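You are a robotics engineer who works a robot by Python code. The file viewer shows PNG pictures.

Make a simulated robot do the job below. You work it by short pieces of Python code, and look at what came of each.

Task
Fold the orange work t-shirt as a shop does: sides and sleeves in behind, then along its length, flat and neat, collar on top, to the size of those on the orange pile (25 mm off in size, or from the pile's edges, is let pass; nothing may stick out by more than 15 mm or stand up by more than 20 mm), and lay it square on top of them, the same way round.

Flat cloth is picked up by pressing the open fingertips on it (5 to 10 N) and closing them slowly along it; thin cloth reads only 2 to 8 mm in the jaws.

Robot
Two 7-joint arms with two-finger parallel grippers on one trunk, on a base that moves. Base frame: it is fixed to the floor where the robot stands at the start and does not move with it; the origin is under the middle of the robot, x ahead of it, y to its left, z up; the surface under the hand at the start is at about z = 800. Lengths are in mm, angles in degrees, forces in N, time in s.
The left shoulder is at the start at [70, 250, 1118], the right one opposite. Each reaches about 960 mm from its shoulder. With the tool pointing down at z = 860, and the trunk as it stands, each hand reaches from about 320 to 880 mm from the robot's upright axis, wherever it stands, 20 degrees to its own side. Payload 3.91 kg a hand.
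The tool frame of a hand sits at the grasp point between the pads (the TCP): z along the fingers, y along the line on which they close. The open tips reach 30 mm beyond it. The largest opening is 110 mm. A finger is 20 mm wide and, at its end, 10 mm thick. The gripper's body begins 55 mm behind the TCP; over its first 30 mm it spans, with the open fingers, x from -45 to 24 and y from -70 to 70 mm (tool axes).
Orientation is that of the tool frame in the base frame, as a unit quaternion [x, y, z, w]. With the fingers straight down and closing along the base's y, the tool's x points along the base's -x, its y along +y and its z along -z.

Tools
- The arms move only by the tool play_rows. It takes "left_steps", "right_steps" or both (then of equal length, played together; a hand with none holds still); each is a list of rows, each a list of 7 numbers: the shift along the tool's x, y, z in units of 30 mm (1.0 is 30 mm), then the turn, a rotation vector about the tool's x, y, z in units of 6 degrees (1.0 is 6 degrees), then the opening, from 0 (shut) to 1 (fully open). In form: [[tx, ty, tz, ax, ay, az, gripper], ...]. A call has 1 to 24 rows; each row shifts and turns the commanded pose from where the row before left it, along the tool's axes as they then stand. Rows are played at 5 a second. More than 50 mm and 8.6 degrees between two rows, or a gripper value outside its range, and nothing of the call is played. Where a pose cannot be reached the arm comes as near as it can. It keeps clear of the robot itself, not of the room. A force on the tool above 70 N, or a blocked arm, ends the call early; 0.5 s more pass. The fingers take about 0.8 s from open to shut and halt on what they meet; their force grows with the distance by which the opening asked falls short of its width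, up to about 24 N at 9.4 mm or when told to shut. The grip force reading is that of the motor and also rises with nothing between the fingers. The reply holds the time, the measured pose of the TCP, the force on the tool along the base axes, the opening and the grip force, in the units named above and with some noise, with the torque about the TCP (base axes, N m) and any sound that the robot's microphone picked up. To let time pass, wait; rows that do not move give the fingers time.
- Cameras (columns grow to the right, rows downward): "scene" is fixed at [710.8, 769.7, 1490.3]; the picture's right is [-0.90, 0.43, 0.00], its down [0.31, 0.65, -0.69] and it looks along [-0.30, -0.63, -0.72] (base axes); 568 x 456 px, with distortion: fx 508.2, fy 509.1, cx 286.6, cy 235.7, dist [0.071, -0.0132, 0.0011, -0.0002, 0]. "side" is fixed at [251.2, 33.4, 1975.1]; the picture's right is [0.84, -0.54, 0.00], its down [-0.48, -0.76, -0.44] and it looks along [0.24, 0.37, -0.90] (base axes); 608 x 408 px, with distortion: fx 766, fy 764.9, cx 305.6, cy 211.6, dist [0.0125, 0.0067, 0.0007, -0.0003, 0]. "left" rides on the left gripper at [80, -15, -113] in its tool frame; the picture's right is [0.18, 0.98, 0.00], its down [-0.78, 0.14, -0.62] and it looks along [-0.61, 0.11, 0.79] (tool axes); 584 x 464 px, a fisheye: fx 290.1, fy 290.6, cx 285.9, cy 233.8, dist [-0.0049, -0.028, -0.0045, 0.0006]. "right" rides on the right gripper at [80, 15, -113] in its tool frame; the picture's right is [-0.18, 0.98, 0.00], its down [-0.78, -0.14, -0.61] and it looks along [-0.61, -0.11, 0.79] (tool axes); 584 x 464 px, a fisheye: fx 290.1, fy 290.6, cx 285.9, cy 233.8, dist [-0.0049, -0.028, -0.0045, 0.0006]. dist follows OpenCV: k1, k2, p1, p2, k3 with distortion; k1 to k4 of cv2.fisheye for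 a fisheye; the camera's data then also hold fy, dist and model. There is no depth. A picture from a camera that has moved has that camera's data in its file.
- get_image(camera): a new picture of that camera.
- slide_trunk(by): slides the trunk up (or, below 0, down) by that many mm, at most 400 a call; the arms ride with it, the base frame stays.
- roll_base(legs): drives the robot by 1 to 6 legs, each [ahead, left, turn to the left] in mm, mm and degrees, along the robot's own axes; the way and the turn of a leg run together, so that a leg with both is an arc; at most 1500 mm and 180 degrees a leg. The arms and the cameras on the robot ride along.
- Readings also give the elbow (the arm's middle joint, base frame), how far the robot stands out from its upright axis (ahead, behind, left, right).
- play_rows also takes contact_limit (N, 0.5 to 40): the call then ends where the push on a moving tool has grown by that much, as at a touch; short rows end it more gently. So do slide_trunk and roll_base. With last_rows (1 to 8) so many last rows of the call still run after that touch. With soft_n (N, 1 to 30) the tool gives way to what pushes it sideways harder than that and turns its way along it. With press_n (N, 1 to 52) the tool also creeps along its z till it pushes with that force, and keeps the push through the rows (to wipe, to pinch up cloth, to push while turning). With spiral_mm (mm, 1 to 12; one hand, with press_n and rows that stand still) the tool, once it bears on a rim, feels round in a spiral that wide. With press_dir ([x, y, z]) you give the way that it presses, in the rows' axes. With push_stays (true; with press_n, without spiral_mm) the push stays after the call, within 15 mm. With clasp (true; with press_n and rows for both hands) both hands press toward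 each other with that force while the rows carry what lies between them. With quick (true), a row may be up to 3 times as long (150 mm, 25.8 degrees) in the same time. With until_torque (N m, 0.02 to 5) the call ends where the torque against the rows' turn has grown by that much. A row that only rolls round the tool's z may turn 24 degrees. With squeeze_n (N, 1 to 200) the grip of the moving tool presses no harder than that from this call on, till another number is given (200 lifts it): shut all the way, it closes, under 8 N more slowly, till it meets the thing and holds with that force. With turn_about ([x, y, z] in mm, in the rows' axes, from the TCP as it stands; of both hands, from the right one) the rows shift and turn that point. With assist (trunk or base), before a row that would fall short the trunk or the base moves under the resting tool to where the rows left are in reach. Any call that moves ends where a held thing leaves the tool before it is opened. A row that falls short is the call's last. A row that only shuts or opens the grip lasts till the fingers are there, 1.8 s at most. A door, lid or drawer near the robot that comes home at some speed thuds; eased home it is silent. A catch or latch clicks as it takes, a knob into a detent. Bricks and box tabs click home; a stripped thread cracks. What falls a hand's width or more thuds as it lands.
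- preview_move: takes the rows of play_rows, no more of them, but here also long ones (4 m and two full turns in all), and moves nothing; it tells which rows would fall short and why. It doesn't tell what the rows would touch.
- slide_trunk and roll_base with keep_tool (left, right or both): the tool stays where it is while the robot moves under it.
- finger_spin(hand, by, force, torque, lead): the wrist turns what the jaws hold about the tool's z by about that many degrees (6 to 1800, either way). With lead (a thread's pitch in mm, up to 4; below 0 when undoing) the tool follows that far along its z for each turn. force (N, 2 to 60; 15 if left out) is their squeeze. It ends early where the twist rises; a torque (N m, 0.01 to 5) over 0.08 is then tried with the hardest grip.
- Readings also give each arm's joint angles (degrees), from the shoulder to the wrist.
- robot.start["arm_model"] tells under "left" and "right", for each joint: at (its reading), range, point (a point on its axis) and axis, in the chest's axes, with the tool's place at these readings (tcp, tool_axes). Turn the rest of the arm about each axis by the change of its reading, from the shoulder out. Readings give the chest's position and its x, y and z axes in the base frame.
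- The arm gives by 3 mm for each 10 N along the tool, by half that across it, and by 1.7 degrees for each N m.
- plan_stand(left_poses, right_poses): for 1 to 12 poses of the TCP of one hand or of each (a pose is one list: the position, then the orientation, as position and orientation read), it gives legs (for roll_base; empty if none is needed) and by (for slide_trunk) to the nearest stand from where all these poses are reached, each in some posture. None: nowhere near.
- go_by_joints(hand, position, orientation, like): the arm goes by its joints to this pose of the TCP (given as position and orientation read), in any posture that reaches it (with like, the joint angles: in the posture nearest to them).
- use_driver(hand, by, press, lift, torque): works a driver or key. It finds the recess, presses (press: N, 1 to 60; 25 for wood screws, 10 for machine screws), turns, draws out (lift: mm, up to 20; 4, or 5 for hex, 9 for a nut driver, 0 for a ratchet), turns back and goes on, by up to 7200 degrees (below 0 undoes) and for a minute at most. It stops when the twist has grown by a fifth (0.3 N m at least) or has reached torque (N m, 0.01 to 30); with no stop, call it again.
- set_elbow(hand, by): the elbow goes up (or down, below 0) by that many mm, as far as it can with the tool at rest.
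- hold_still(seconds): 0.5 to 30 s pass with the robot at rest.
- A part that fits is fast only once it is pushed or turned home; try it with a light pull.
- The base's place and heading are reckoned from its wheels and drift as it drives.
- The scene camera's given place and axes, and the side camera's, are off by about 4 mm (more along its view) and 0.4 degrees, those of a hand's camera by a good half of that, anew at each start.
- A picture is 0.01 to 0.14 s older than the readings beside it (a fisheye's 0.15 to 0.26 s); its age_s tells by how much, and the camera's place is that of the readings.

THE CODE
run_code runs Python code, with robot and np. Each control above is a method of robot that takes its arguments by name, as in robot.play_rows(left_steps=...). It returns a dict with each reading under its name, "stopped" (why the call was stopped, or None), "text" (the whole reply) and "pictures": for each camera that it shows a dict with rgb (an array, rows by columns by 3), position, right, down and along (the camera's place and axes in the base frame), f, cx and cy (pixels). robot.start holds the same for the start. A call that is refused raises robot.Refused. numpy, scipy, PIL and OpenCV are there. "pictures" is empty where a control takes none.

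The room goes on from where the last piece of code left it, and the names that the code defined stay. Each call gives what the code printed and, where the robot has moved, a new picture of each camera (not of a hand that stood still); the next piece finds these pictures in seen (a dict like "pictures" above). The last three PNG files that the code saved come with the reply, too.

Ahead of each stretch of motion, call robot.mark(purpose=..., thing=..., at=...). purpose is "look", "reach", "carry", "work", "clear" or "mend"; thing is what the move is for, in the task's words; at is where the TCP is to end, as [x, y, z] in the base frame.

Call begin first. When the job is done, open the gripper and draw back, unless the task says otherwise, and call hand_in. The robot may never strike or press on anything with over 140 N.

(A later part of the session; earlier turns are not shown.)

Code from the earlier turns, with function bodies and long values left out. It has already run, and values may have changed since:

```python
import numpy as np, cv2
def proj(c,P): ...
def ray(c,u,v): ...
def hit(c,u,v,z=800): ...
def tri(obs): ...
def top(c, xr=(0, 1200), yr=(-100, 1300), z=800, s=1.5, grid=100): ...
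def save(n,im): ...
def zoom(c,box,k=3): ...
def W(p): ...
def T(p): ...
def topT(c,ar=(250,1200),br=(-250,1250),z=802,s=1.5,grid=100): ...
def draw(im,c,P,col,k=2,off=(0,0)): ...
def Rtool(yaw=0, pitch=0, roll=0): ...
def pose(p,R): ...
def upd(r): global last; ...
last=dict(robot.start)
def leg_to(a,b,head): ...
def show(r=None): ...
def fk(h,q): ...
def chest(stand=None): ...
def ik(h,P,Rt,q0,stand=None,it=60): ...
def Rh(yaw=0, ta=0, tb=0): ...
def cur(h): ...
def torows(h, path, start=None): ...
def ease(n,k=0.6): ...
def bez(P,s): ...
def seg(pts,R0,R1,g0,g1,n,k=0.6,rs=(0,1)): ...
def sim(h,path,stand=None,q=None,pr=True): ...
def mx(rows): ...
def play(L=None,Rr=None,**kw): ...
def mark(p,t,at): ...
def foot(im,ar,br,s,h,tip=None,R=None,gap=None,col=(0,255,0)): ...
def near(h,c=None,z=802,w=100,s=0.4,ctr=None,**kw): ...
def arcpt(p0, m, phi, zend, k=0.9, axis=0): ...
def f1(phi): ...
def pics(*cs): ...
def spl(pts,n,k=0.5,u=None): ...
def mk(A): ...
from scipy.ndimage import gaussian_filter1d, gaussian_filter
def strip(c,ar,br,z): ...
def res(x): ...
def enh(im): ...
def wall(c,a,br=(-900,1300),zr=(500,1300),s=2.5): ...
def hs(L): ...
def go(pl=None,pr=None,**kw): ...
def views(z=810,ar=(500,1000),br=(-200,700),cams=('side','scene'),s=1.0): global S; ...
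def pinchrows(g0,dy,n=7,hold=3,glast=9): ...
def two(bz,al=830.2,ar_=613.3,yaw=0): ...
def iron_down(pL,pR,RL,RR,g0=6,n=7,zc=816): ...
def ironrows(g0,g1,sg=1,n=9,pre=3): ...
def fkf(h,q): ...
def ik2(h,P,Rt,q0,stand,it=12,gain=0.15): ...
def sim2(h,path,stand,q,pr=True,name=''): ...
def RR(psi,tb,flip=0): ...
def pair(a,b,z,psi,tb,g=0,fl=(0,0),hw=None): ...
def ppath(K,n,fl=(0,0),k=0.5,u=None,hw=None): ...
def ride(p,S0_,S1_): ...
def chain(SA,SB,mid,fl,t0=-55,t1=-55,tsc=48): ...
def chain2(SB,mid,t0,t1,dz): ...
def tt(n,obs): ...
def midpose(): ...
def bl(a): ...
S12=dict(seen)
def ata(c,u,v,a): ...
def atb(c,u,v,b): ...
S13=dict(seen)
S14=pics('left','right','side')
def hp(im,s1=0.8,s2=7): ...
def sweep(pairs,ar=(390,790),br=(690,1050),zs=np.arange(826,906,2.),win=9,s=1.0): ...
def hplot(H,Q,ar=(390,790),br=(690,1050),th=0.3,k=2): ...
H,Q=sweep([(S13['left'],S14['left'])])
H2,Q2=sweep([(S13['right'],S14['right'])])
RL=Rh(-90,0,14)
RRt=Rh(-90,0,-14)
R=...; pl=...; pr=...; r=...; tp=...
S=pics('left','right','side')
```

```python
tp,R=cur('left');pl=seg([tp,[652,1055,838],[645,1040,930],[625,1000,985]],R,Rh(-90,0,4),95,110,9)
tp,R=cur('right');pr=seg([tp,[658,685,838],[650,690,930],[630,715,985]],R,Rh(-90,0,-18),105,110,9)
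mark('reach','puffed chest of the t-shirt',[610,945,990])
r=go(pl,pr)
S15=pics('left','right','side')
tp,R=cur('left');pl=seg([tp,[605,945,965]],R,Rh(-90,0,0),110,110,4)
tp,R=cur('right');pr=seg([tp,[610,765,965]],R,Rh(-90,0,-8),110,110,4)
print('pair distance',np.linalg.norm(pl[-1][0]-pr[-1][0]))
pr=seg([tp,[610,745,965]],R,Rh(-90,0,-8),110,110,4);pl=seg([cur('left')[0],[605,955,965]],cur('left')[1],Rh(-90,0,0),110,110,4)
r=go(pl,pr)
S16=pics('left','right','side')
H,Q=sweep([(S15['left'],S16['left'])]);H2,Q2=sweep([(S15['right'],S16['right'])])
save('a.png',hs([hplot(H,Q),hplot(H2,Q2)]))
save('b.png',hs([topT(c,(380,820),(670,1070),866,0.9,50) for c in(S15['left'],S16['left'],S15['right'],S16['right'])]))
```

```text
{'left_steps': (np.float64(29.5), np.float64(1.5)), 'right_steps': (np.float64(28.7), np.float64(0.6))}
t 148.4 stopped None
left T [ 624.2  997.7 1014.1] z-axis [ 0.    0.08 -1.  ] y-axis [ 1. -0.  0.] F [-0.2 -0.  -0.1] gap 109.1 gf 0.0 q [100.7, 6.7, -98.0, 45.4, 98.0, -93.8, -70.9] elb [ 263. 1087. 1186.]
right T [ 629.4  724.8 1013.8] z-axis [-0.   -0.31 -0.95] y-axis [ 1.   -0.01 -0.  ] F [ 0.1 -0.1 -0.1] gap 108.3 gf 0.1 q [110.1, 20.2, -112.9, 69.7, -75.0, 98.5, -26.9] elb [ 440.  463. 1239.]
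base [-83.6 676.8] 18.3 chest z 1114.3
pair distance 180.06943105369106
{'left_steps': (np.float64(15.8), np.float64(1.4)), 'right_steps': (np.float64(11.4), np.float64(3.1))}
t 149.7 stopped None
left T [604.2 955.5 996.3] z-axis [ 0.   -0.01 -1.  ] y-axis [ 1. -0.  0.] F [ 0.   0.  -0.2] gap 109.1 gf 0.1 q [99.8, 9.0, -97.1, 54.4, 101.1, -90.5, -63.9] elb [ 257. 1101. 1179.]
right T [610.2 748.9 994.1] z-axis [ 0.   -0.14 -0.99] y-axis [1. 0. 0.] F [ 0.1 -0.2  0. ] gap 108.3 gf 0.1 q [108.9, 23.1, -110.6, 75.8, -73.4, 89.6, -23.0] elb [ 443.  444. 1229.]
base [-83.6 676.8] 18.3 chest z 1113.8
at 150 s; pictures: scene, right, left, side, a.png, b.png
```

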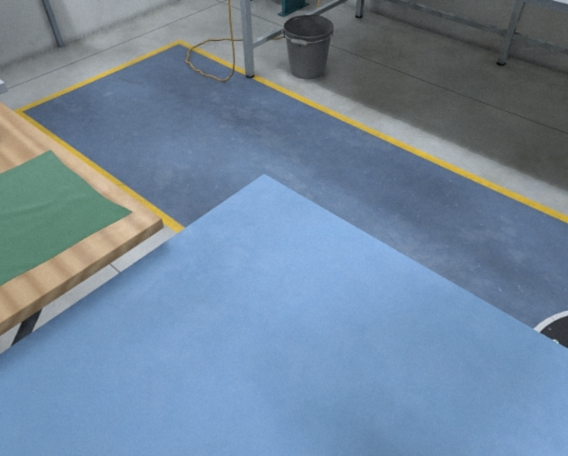

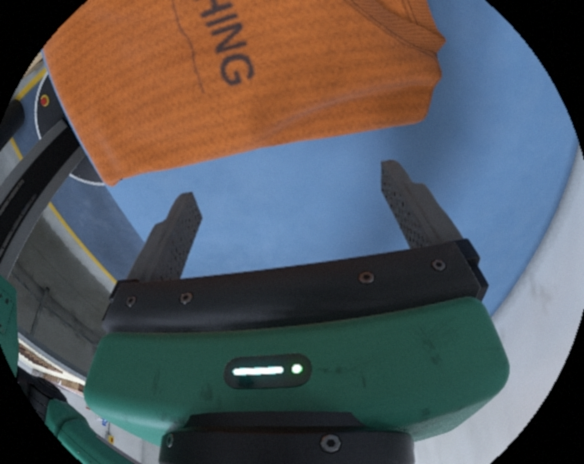

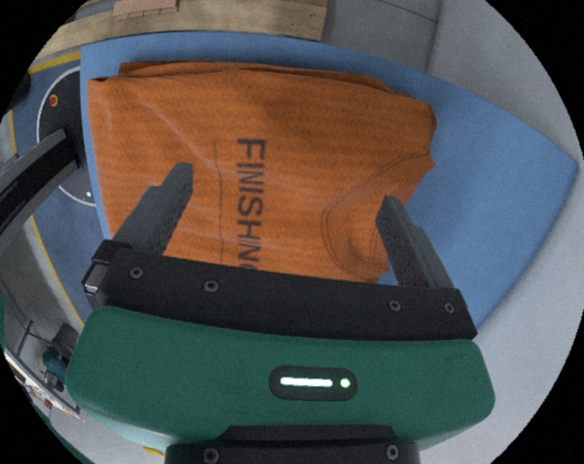

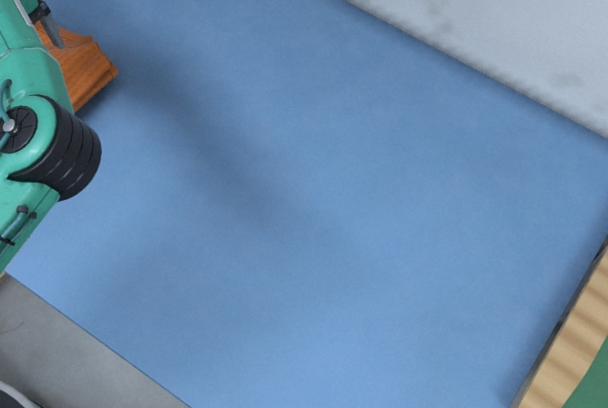

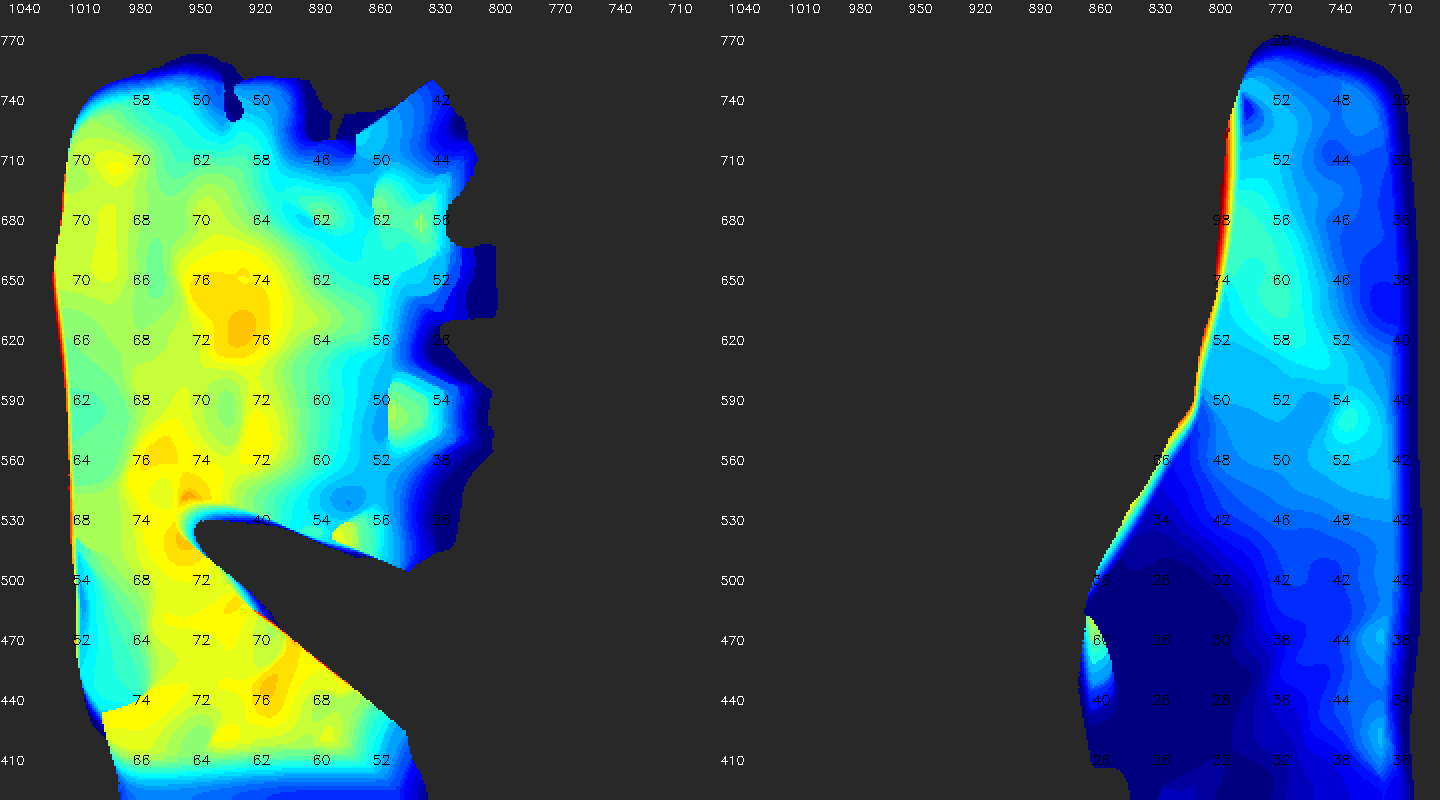

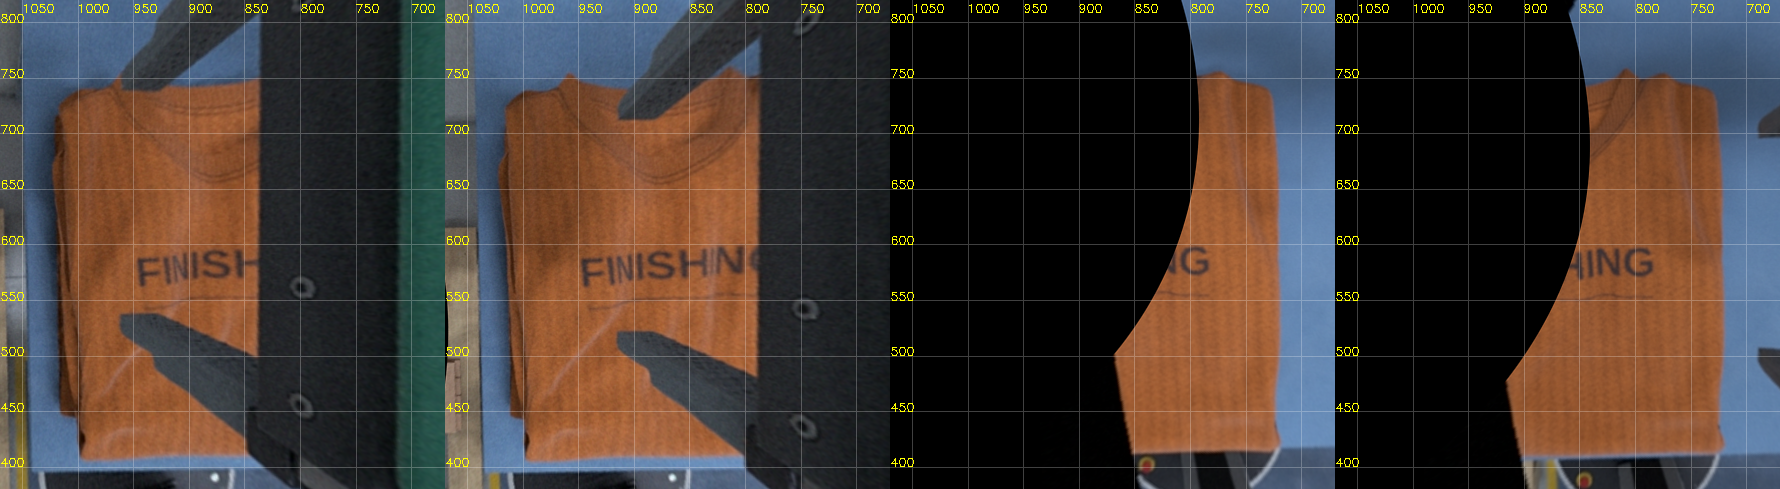

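```python
RL=Rh(-90,0,-6);RRt=Rh(-90,0,0)
tp,R=cur('left');pl=seg([tp,[675,1052,960],[675,1046,834]],R,RL,110,75,9)
tp,R=cur('right');pr=seg([tp,[620,690,960],[620,696,834]],R,RRt,110,105,9)
mark('reach','side edges of the folded t-shirt',[675,1049,864])
r=go(pl,pr)
if r is not None:
    A=[(1036,705,835),(1027,712,838),(1020,718,841.5),(1013,724,843),(1006,730,843.5),(1001,734,843.5),(999,735,843.5),(999,735,843.5)]
    pl=[(np.array([675,bl_,z]),RL,75) for bl_,br_,z in A];pr=[(np.array([620,br_,z]),RRt,105) for bl_,br_,z in A]
    mark('work','square the t-shirt on the pile',[675,1002,873])
    r=go(pl,pr,contact_limit=5)
```

```text
NOT PLAYED: left hand would fall short: row 6, 7, 9 (row 6: the arm is stretched; short by 19.0 mm and 0.0 degrees; no clear posture reaches the last pose from here; it does with the base 100.0 mm ahead and 0.0 to the left; it does with the tool turned by [28.0, -11.0, 2.0] degrees about the base axes; with assist the robot looks for a place from which the rows are in reach)
at 150 s; pictures: scene, side
```

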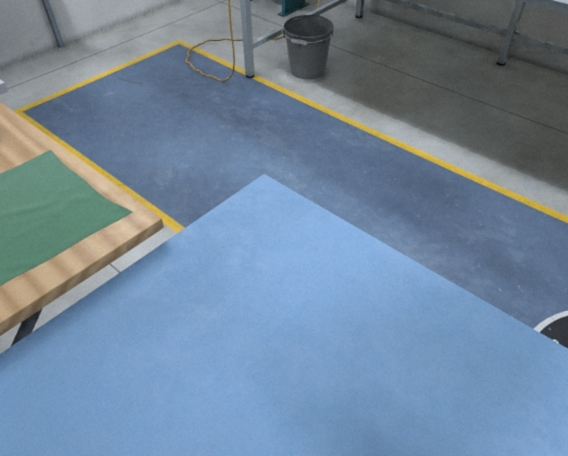

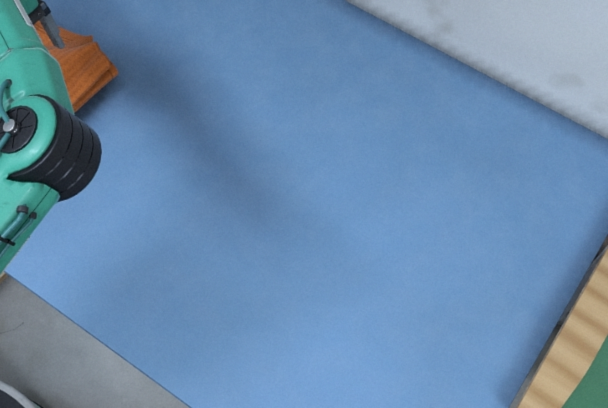

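```python
P=pics('scene','side','left','right')
save('a.png',hs([cv2.resize(P['left']['rgb'],None,fx=1.5,fy=1.5,interpolation=cv2.INTER_CUBIC),cv2.resize(P['right']['rgb'],None,fx=1.5,fy=1.5,interpolation=cv2.INTER_CUBIC)]))
save('b.png',hs([cv2.resize(P['scene']['rgb'],None,fx=1.6,fy=1.6,interpolation=cv2.INTER_CUBIC),cv2.resize(P['side']['rgb'],None,fx=1.79,fy=1.79,interpolation=cv2.INTER_CUBIC)]))
save('c.png',hs([topT(P[c],(370,830),(660,1080),855,0.7,50) for c in ('side','left','right')]))
print(cur('left')[0],cur('right')[0])
```

```text
[604.23922972 955.30232915 966.30101916] [610.37763597 744.57945381 964.40993905]
at 150 s; pictures: a.png, b.png, c.png
```

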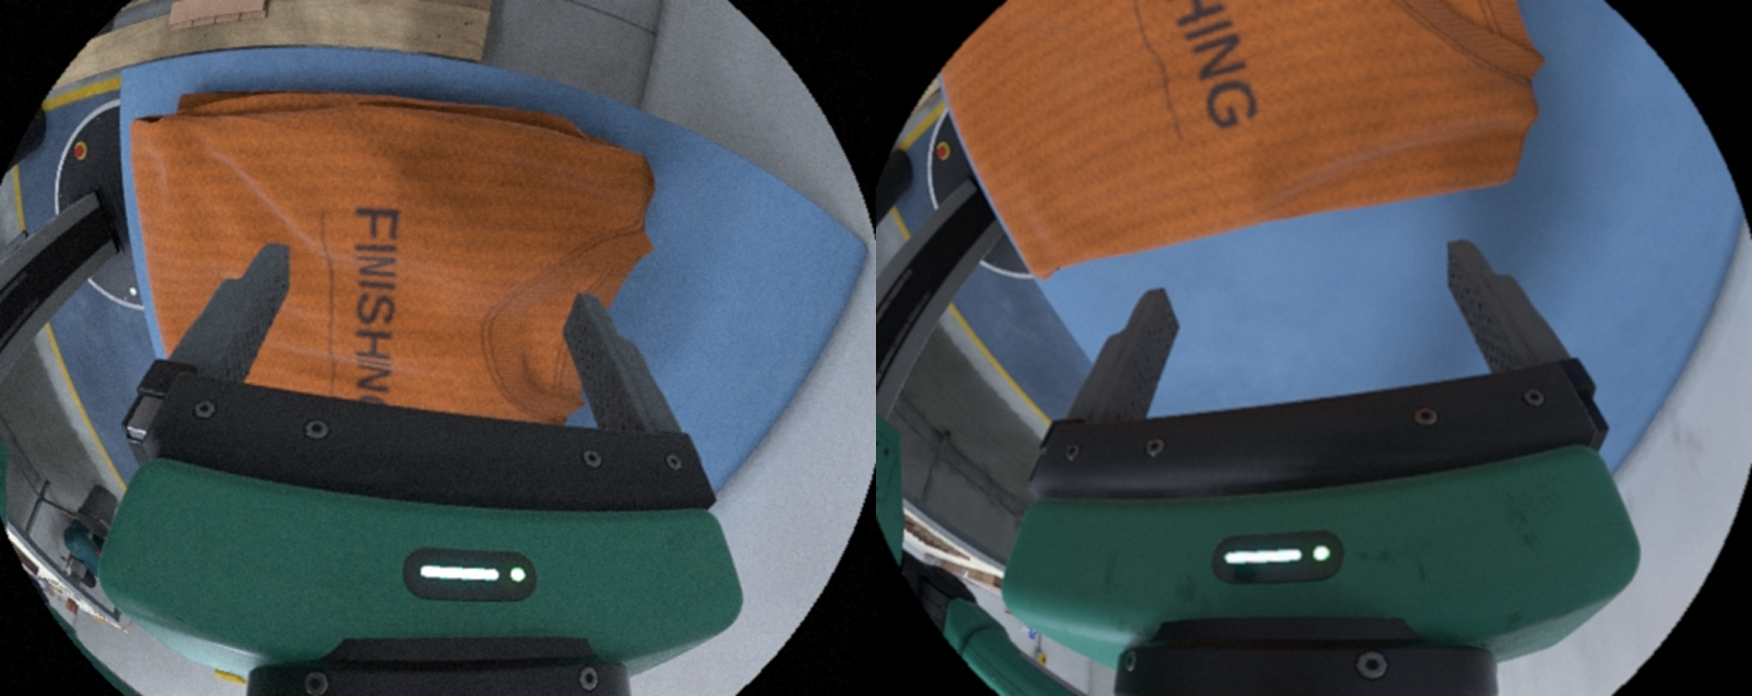

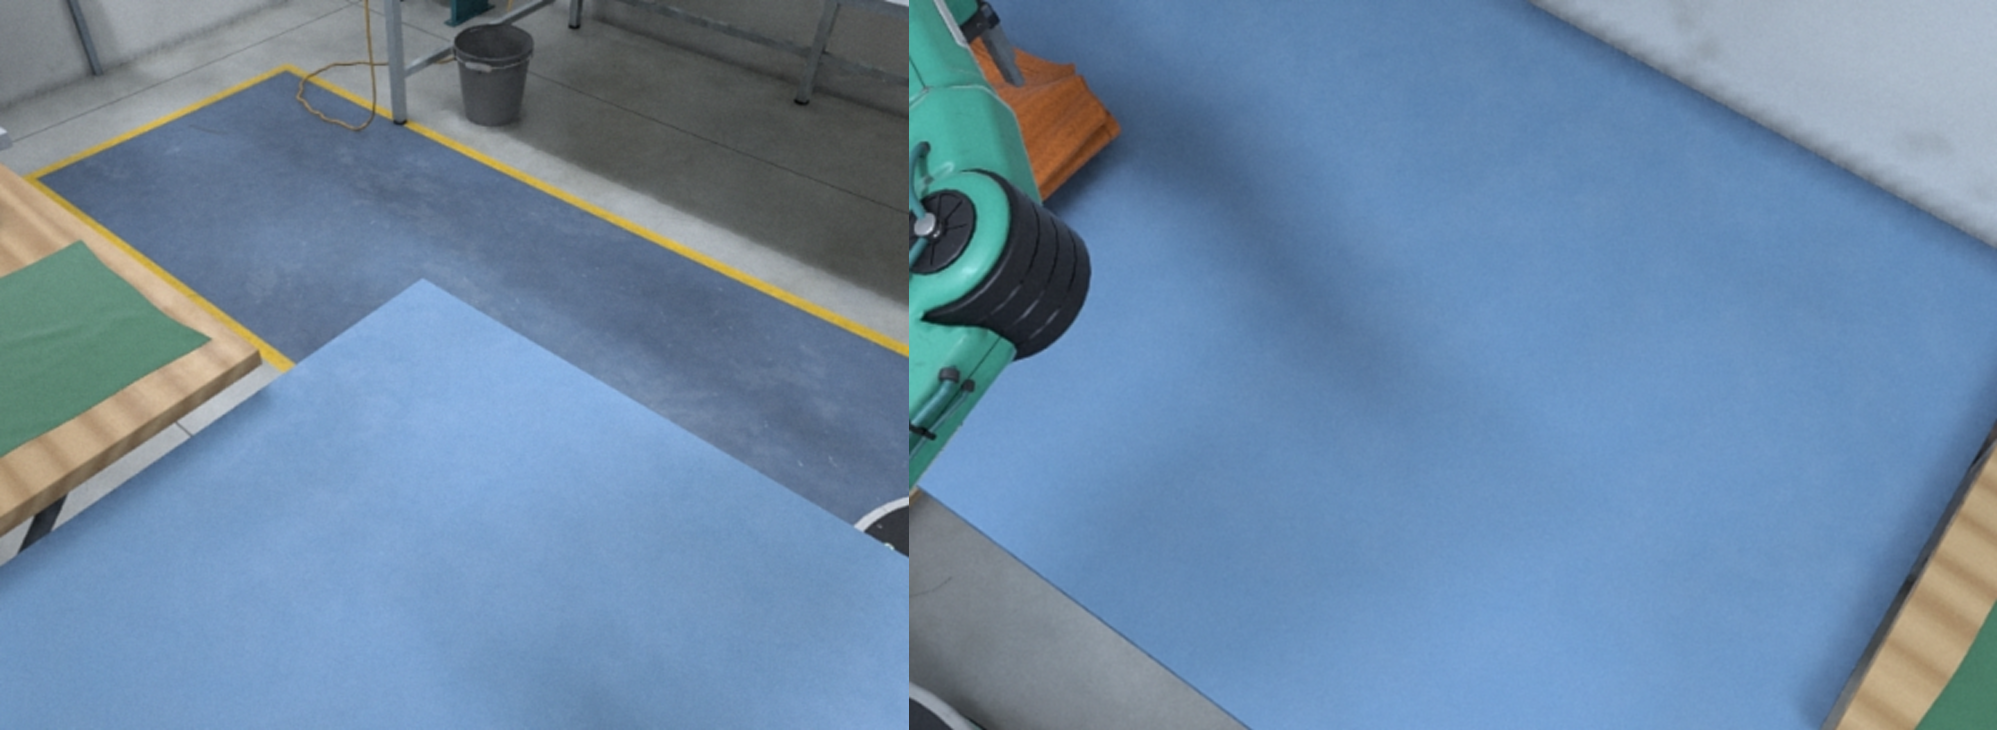

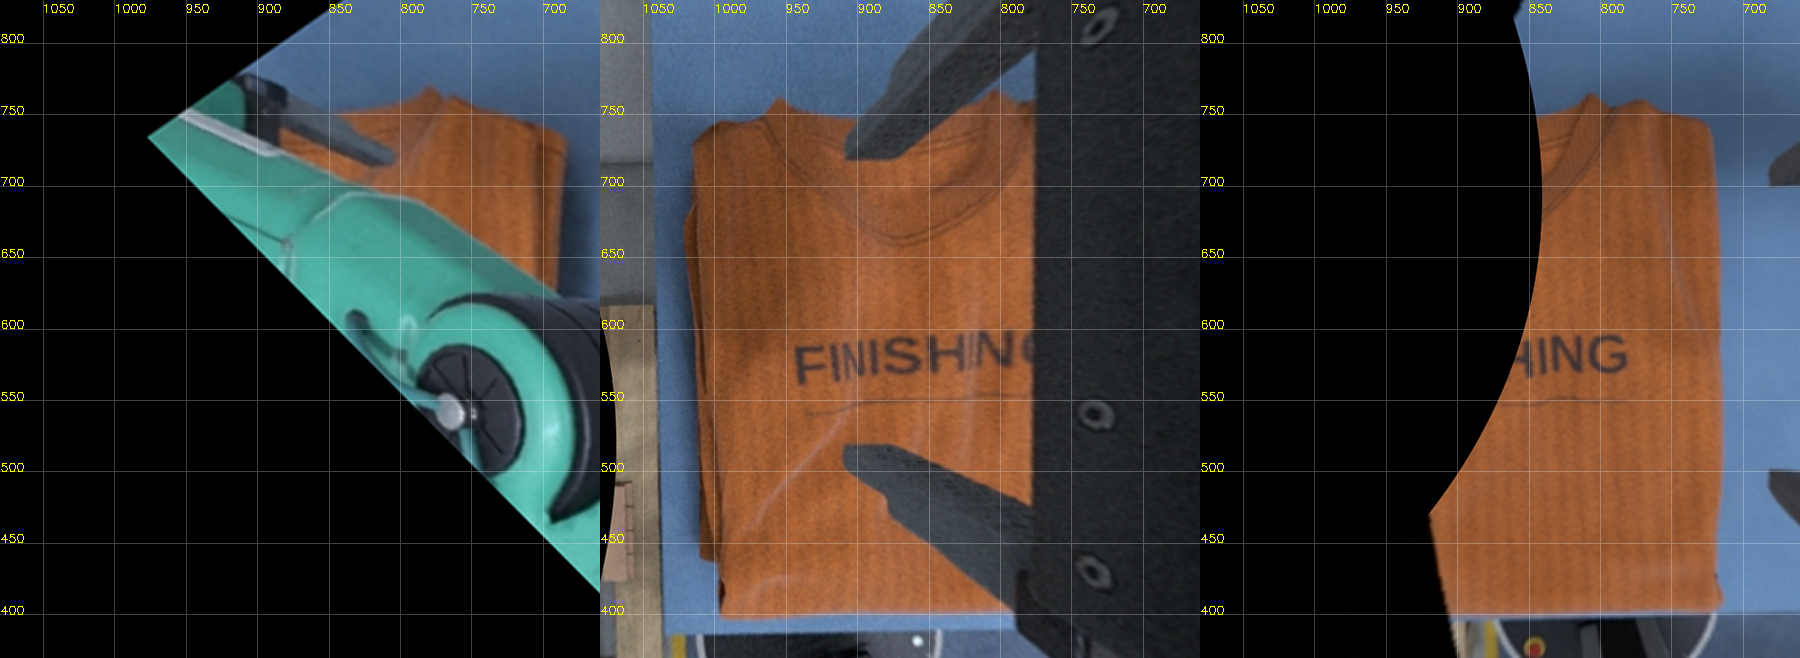

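```python
save('a.png',np.vstack([zoom(P['left'],(70,40,450,150),5)]))
save('b.png',zoom(P['right'],(30,30,460,200),4))
for ta in (0,8,14):
  for tb in (0,8,14):
    print(ta,tb,end=' ');sim('left',[(np.array([675,1046,834.]),Rh(-90,ta,tb),75)])
print(last['left_joint angles'],last['right_joint angles'])
```

```text
0 0 left worst [9.7 1.1] q [ 86.  -7. -99.   8.  98. -84. -94.] elbow [ 295.  998. 1085.] zmin 1085
0 8 left worst [16.   2.1] q [  86.  -11. -103.    5.   94.  -84.  -94.] elbow [ 299.  966. 1080.] zmin 1080
0 14 left worst [9.2 1.2] q [  86.  -12. -106.    5.   91.  -83.  -91.] elbow [ 299.  958. 1078.] zmin 1078
8 0 left worst [0. 0.] q [ 87.   4. -99.  30.  95. -75. -83.] elbow [ 277. 1071. 1093.] zmin 1093
8 8 left worst [0.2 0. ] q [  89.    3. -103.   33.   91.  -75.  -78.] elbow [ 280. 1063. 1099.] zmin 1099
8 14 left worst [0.2 0. ] q [  89.    2. -106.   34.   87.  -76.  -75.] elbow [ 283. 1054. 1103.] zmin 1103
14 0 left worst [0.2 0. ] q [ 88.  10. -99.  43.  92. -68. -76.] elbow [ 260. 1111. 1097.] zmin 1097
14 8 left worst [0.1 0. ] q [  89.    9. -103.   44.   87.  -69.  -71.] elbow [ 266. 1099. 1106.] zmin 1106
14 14 left worst [0.1 0. ] q [  90.    7. -107.   45.   84.  -70.  -68.] elbow [ 270. 1089. 1111.] zmin 1111
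[99.8, 9.0, -97.1, 54.4, 101.1, -90.5, -63.9] [108.9, 23.1, -110.6, 75.8, -73.4, 89.6, -23.0]
at 150 s; pictures: a.png, b.png
```

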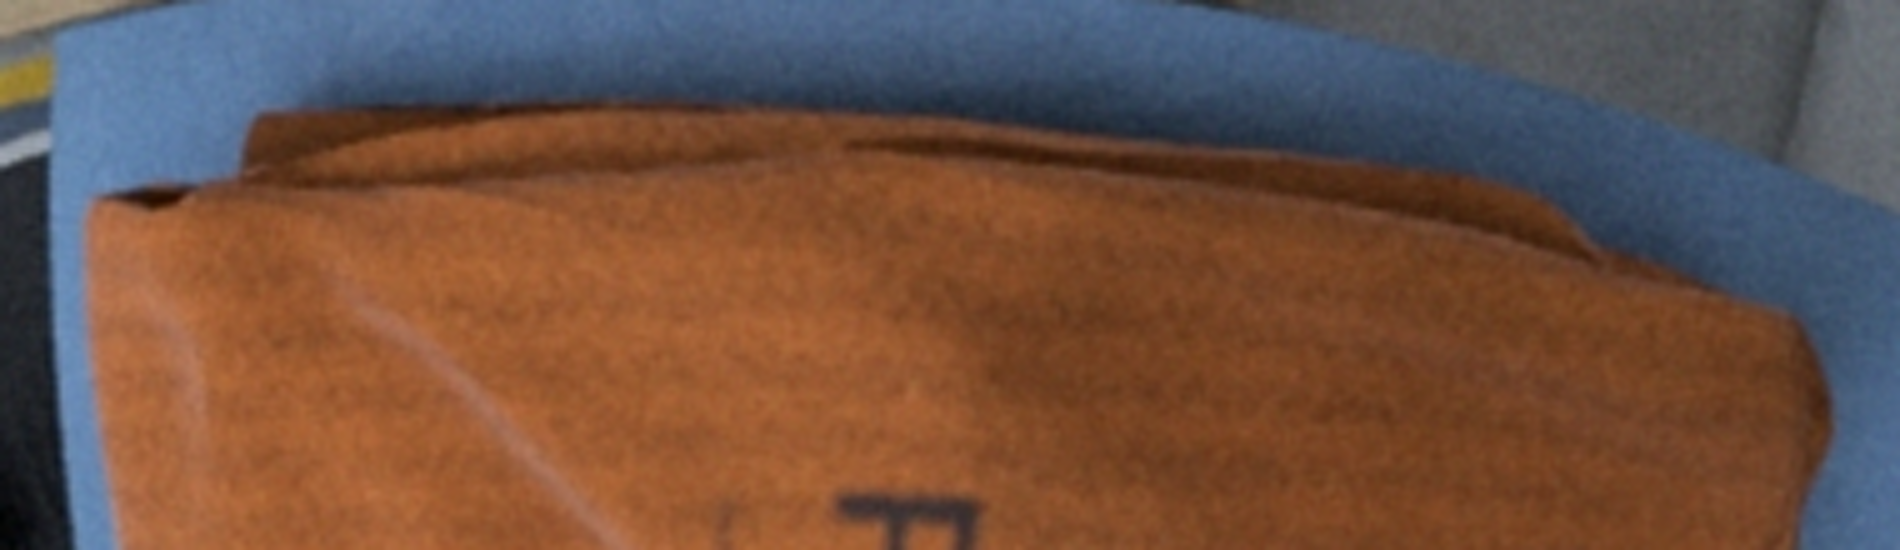

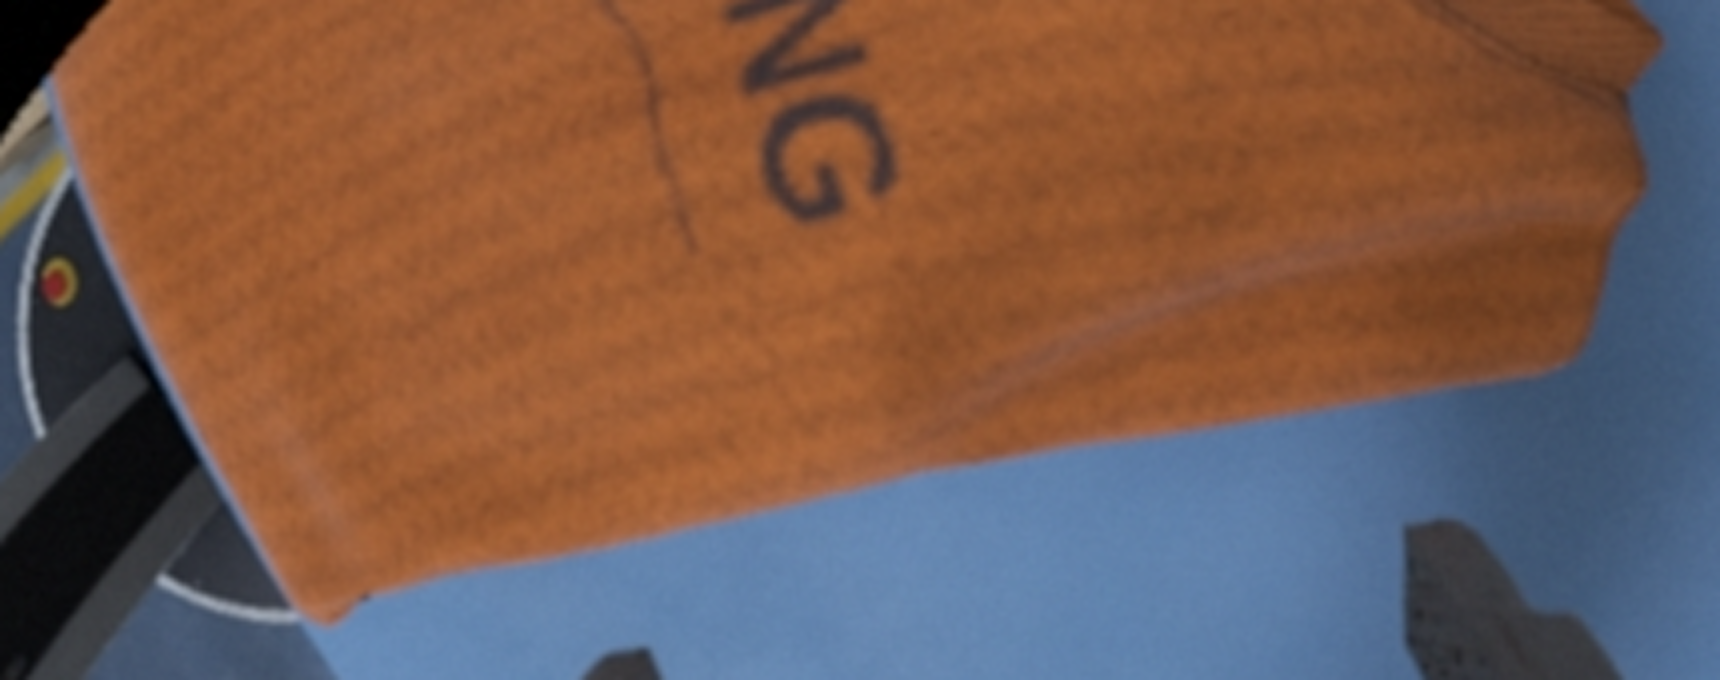

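```python
print(last['robot x, y, heading'], {k:v for k,v in last.items() if 'out' in k})
print(leg_to(-10,680,18.3))
```

```text
[-336.2, 593.3, 40.8] {'stands out': [810.0, 290.0, 370.0, 480.0], "left joints allow a turn about the tool's z of": [100.0, -240.0], "right joints allow a turn about the tool's z of": [200.0, -150.0], 'left hand out of reach, approached as far as the arm can': 'row 3 (row 3: joint 4 at its end (1 is at the shoulder); short by 23.0 mm and 3.0 degrees)'}
[70.84790864420722, -20.0559242234919, 0.0]
at 150 s; pictures: none, as the robot has not moved
```

```python
st=(-10,680,18.3,1114)
aL,aR=668,630
def paths(l0,r0,RL0,RR0):
    RL=Rh(-90,0,-8);RR=Rh(-90,0,4)
    pl=seg([l0,[l0[0],1052,960],[aL,1056,900],[aL,1048,835]],RL0,RL,110,70,8)
    pr=seg([r0,[r0[0]-15,690,960],[aR,688,900],[aR,696,835]],RR0,RR,110,105,8)
    return pl,pr,RL,RR
l0,RL0=cur('left');r0,RR0=cur('right')
pl,pr,RL,RR=paths(l0+[74,3,0],r0+[74,3,0],RL0,RR0)
q=sim('left',pl,st);sim('left',[(np.array([aL,1001,843.5]),RL,70)],st,q)
q=sim('right',pr,st);sim('right',[(np.array([aR,726,843.5]),RR,70)],st,q)
for p in pl:print(p[0].round(0))
```

```text
left worst [0.2 0. ] q [ 88.  18. -97.  52. 101. -81. -76.] elbow [ 309. 1157. 1099.] zmin 1099
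left worst [0. 0.] q [ 89.  16. -97.  55. 101. -80. -70.] elbow [ 317. 1144. 1105.] zmin 1105
right worst [0.2 0. ] q [ 100.   37. -113.   96.  -82.   69.  -17.] elbow [ 513.  346. 1163.] zmin 1163
right worst [0. 0.] q [ 100.   34. -112.   93.  -81.   69.  -15.] elbow [ 519.  373. 1167.] zmin 1167
[678. 977. 964.]
[ 677. 1002.  957.]
[ 676. 1025.  944.]
[ 673. 1041.  923.]
[ 671. 1049.  897.]
[ 669. 1051.  871.]
[ 668. 1050.  849.]
[ 668. 1048.  835.]
at 150 s; pictures: none, as the robot has not moved
```

```python
mark('reach','orange work t-shirt',[aL,1048,865])
r=upd(robot.roll_base(legs=[leg_to(-10,680,18.3)]));show(r)
l0,RL0=cur('left');r0,RR0=cur('right')
pl,pr,RL,RR=paths(l0,r0,RL0,RR0)
r=go(pl,pr)
S17=pics('left','right','side')
save('a.png',hs([cv2.resize(S17['left']['rgb'],None,fx=1.6,fy=1.6,interpolation=cv2.INTER_CUBIC),cv2.resize(S17['right']['rgb'],None,fx=1.6,fy=1.6,interpolation=cv2.INTER_CUBIC)]))
print(cur('left')[0],cur('right')[0])
```

```text
t 151.4 stopped None
left T [676.4 957.  996.6] z-axis [ 0.   -0.01 -1.  ] y-axis [ 1.   -0.01  0.  ] F [-0.2 -0.3 -0.2] gap 109.1 gf 0.0 q [99.7, 9.0, -97.1, 54.5, 101.1, -90.5, -63.8] elb [ 331. 1104. 1179.]
right T [682.5 750.9 994.9] z-axis [ 0.   -0.14 -0.99] y-axis [1. 0. 0.] F [ 0.1 -0.2 -0.1] gap 108.3 gf 0.0 q [109.0, 23.1, -110.6, 75.9, -73.4, 89.6, -23.0] elb [ 515.  446. 1229.]
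base [-14.3 679.8] 18.5 chest z 1114.0
{'left_steps': (np.float64(27.8), np.float64(1.2)), 'right_steps': (np.float64(28.1), np.float64(2.0))}
t 154.2 stopped None
left T [ 670.1 1051.6  863.6] z-axis [ 0.   -0.14 -0.99] y-axis [1. 0. 0.] F [ 0.   0.1 -0.1] gap 70.4 gf 0.0 q [88.0, 17.6, -96.4, 52.4, 100.2, -80.9, -74.9] elb [ 306. 1159. 1098.]
right T [630.1 694.1 864.8] z-axis [-0.    0.07 -1.  ] y-axis [ 1. -0. -0.] F [ 0.2 -0.1  0. ] gap 105.3 gf 0.0 q [100.6, 38.5, -113.2, 96.7, -82.3, 68.8, -16.0] elb [ 510.  345. 1166.]
base [-14.4 679.9] 18.5 chest z 1113.5
[ 670.19599366 1047.52990407  833.8769598 ] [630.02318174 696.15738644 834.86987806]
at 154 s; pictures: scene, right, left, side, a.png
```

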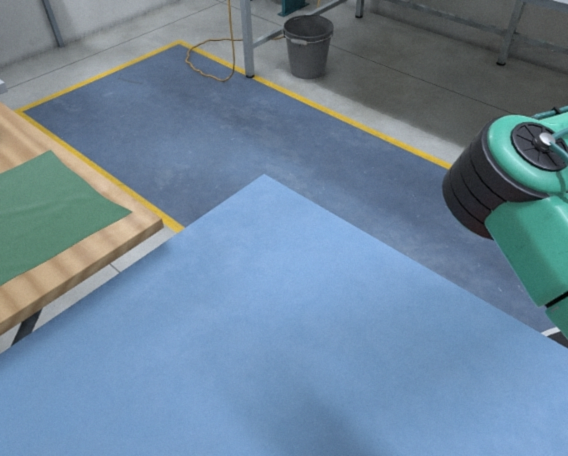

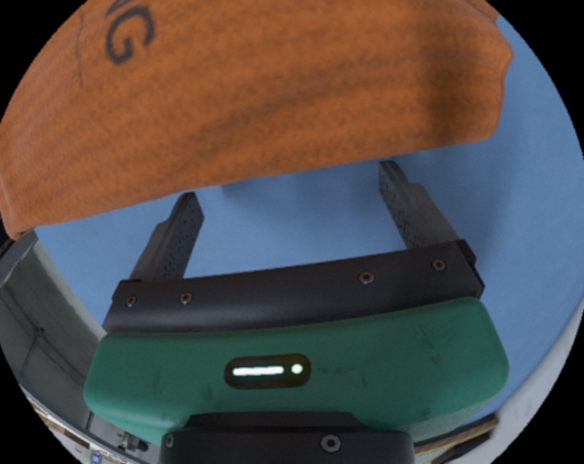

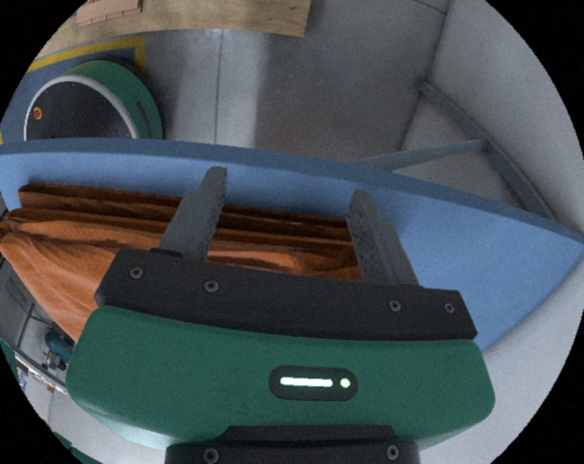

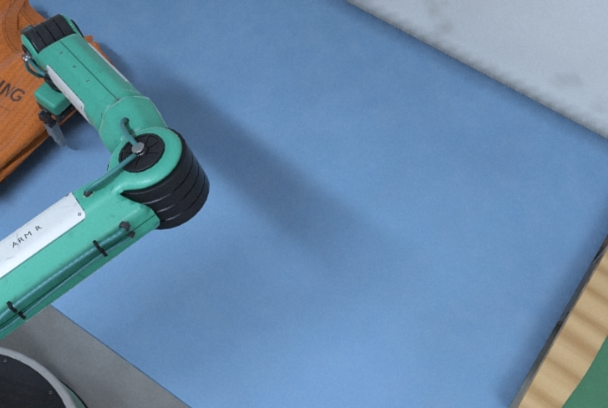

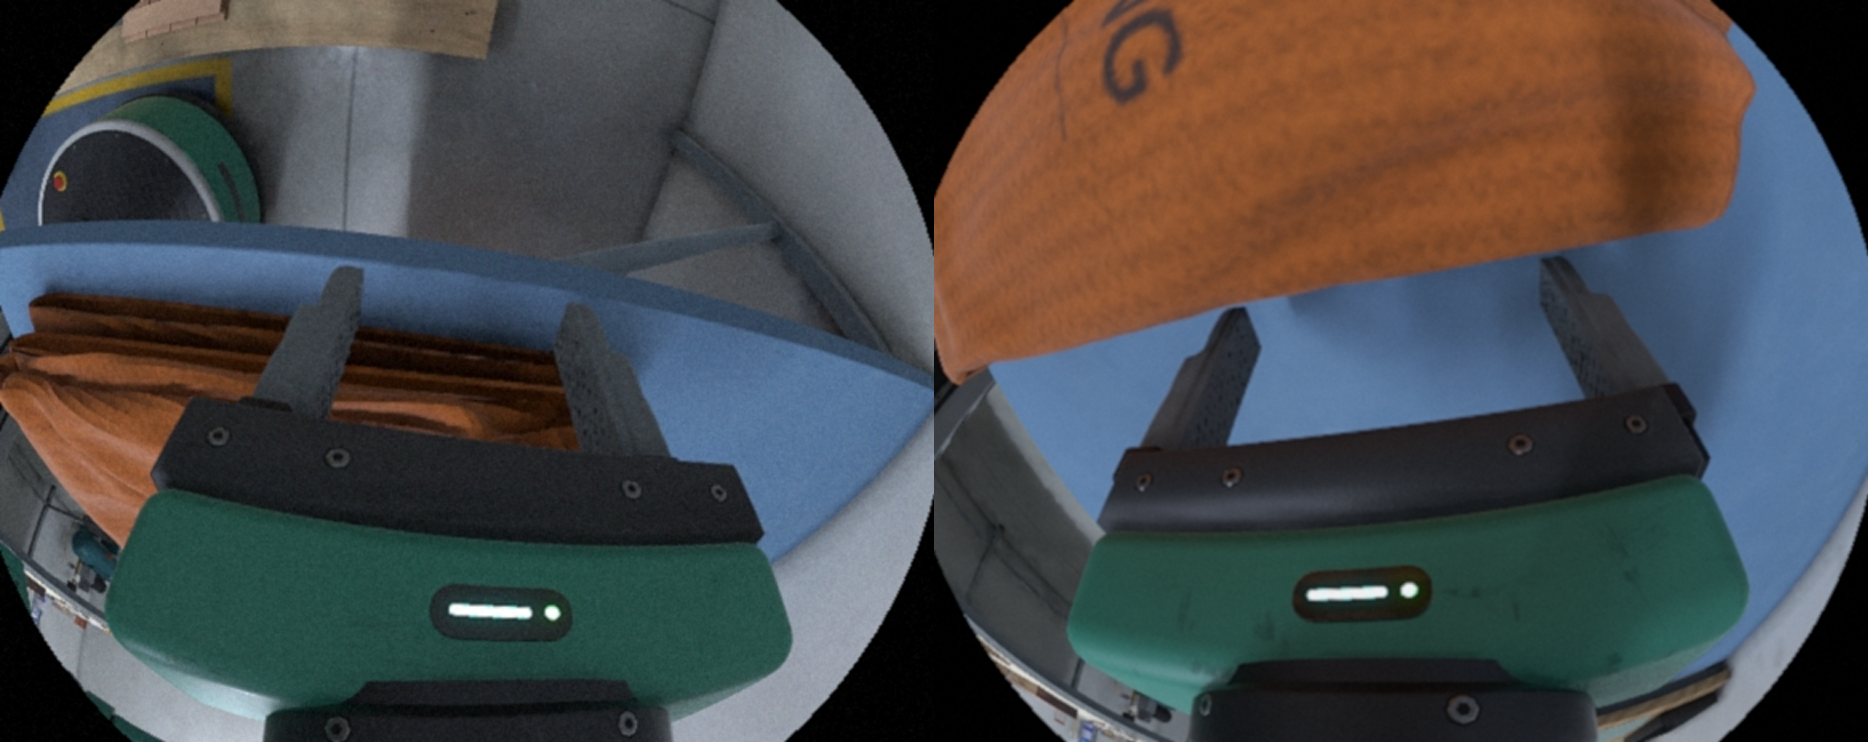

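```python
c=S17['left']
print(T(c['position']))
def sideview(c,b,ar=(390,800),zr=(790,900),s=0.25):
    A,Z=np.meshgrid(np.arange(ar[0],ar[1],s),np.arange(zr[1],zr[0],-s))
    uv=proj(c,W(np.stack([A,np.full_like(A,b),Z],-1))).astype(np.float32)
    im=cv2.remap(np.ascontiguousarray(c['rgb']),uv[...,0],uv[...,1],cv2.INTER_CUBIC)
    im=(255*(im/255.)**0.6).astype(np.uint8)
    for z in range(zr[0]+10,zr[1],10):
        r=int((zr[1]-z)/s);cv2.line(im,(30,r),(50,r),(255,255,255),1);cv2.line(im,(900,r),(910,r),(255,255,255),1);cv2.putText(im,str(z),(0,r+4),0,0.4,(255,255,0),1)
    for a in range(ar[0]+10,ar[1],50):
        cv2.putText(im,str(a),(int((a-ar[0])/s),12),0,0.4,(255,255,0),1)
    return im
save('a.png',np.vstack([sideview(c,1005),sideview(c,1018)]))
z=zoom(c,(0,160,400,300),4.5);save('b.png',(255*(z/255.)**0.6).astype(np.uint8))
```

```text
[ 654.87992597 1146.45715688  964.7       ]
at 154 s; pictures: a.png, b.png
```

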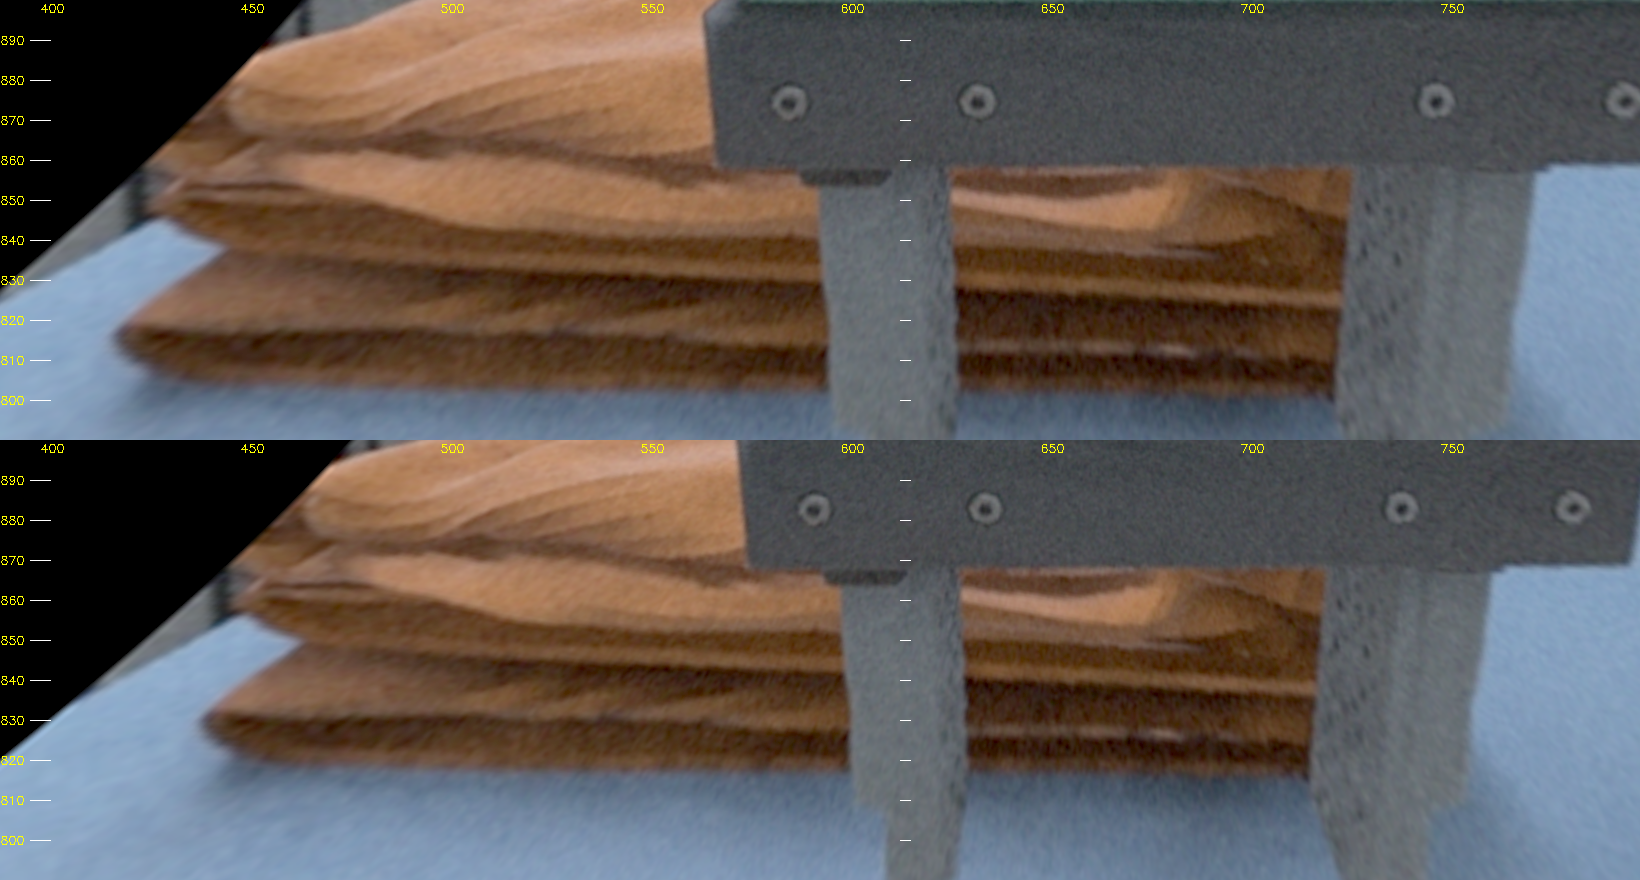

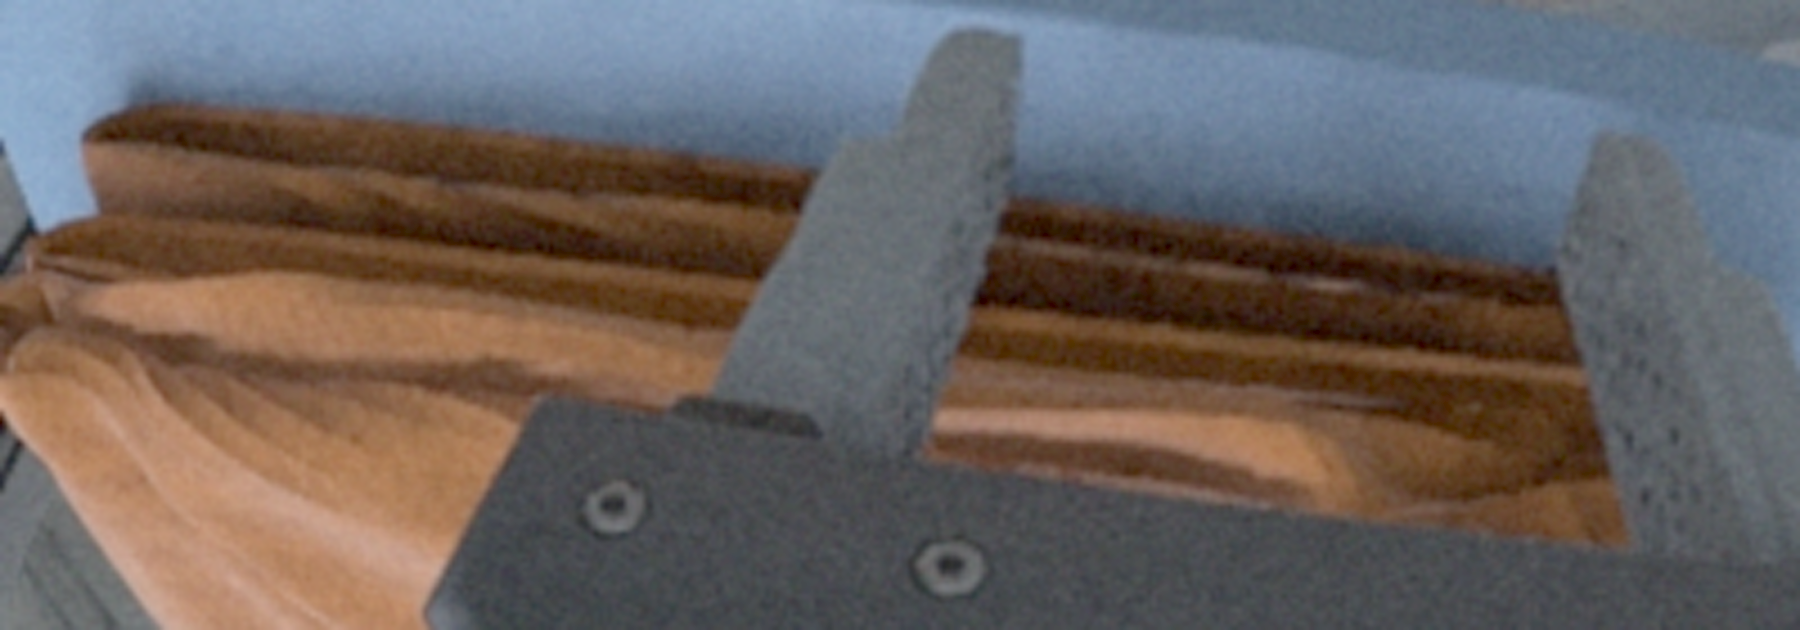

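```python
mark('work','orange work t-shirt',[687,1005,873])
n=10
AL=spl([[670,1047.5,834,-90,0,-8,70],[683,1037,837,-90,0,-8,57],[687,1024,841,-90,0,-8,55],[687,1014,843.5,-90,0,-8,55],[687,1001,844,-90,0,-8,55]],n,0.3)
AR=spl([[630,696,835,-90,0,4,105],[630,706,839,-90,0,4,105],[630,715,843,-90,0,4,105],[630,724,844,-90,0,4,105]],n,0.3)
r=go(mk(AL),mk(AR),contact_limit=5)
S18=pics('left','right','side')
print(cur('left')[0],cur('right')[0])
save('a.png',hs([cv2.resize(S18['left']['rgb'],None,fx=1.6,fy=1.6,interpolation=cv2.INTER_CUBIC),cv2.resize(S18['right']['rgb'],None,fx=1.6,fy=1.6,interpolation=cv2.INTER_CUBIC)]))
save('b.png',sideview(S18['left'],1000))
```

```text
{'left_steps': (np.float64(6.6), np.float64(0.2)), 'right_steps': (np.float64(3.5), np.float64(0.3))}
t 156.8 stopped stopped in row 10 (left hand): the force on the tool changed by as much as was asked; the commanded pose now lies on the row's line, as far along as the tool got
left T [ 687.5 1017.   874.6] z-axis [-0.   -0.14 -0.99] y-axis [ 1. -0. -0.] F [0.5 0.3 0.4] gap 55.0 gf 0.2 q [88.7, 12.5, -96.6, 47.8, 101.6, -81.7, -74.5] elb [ 325. 1129. 1104.]
right T [630.5 715.9 873.5] z-axis [-0.    0.07 -1.  ] y-axis [ 1.  0. -0.] F [-0.1 -0.4  0. ] gap 105.3 gf 0.1 q [100.5, 35.8, -112.1, 95.0, -81.6, 69.5, -15.4] elb [ 515.  363. 1168.]
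base [-14.3 679.8] 18.5 chest z 1114.3
[ 687.49869867 1012.74228138  844.90509248] [630.40965531 718.05635482 843.57562967]
at 157 s; pictures: scene, right, left, side, a.png, b.png
```

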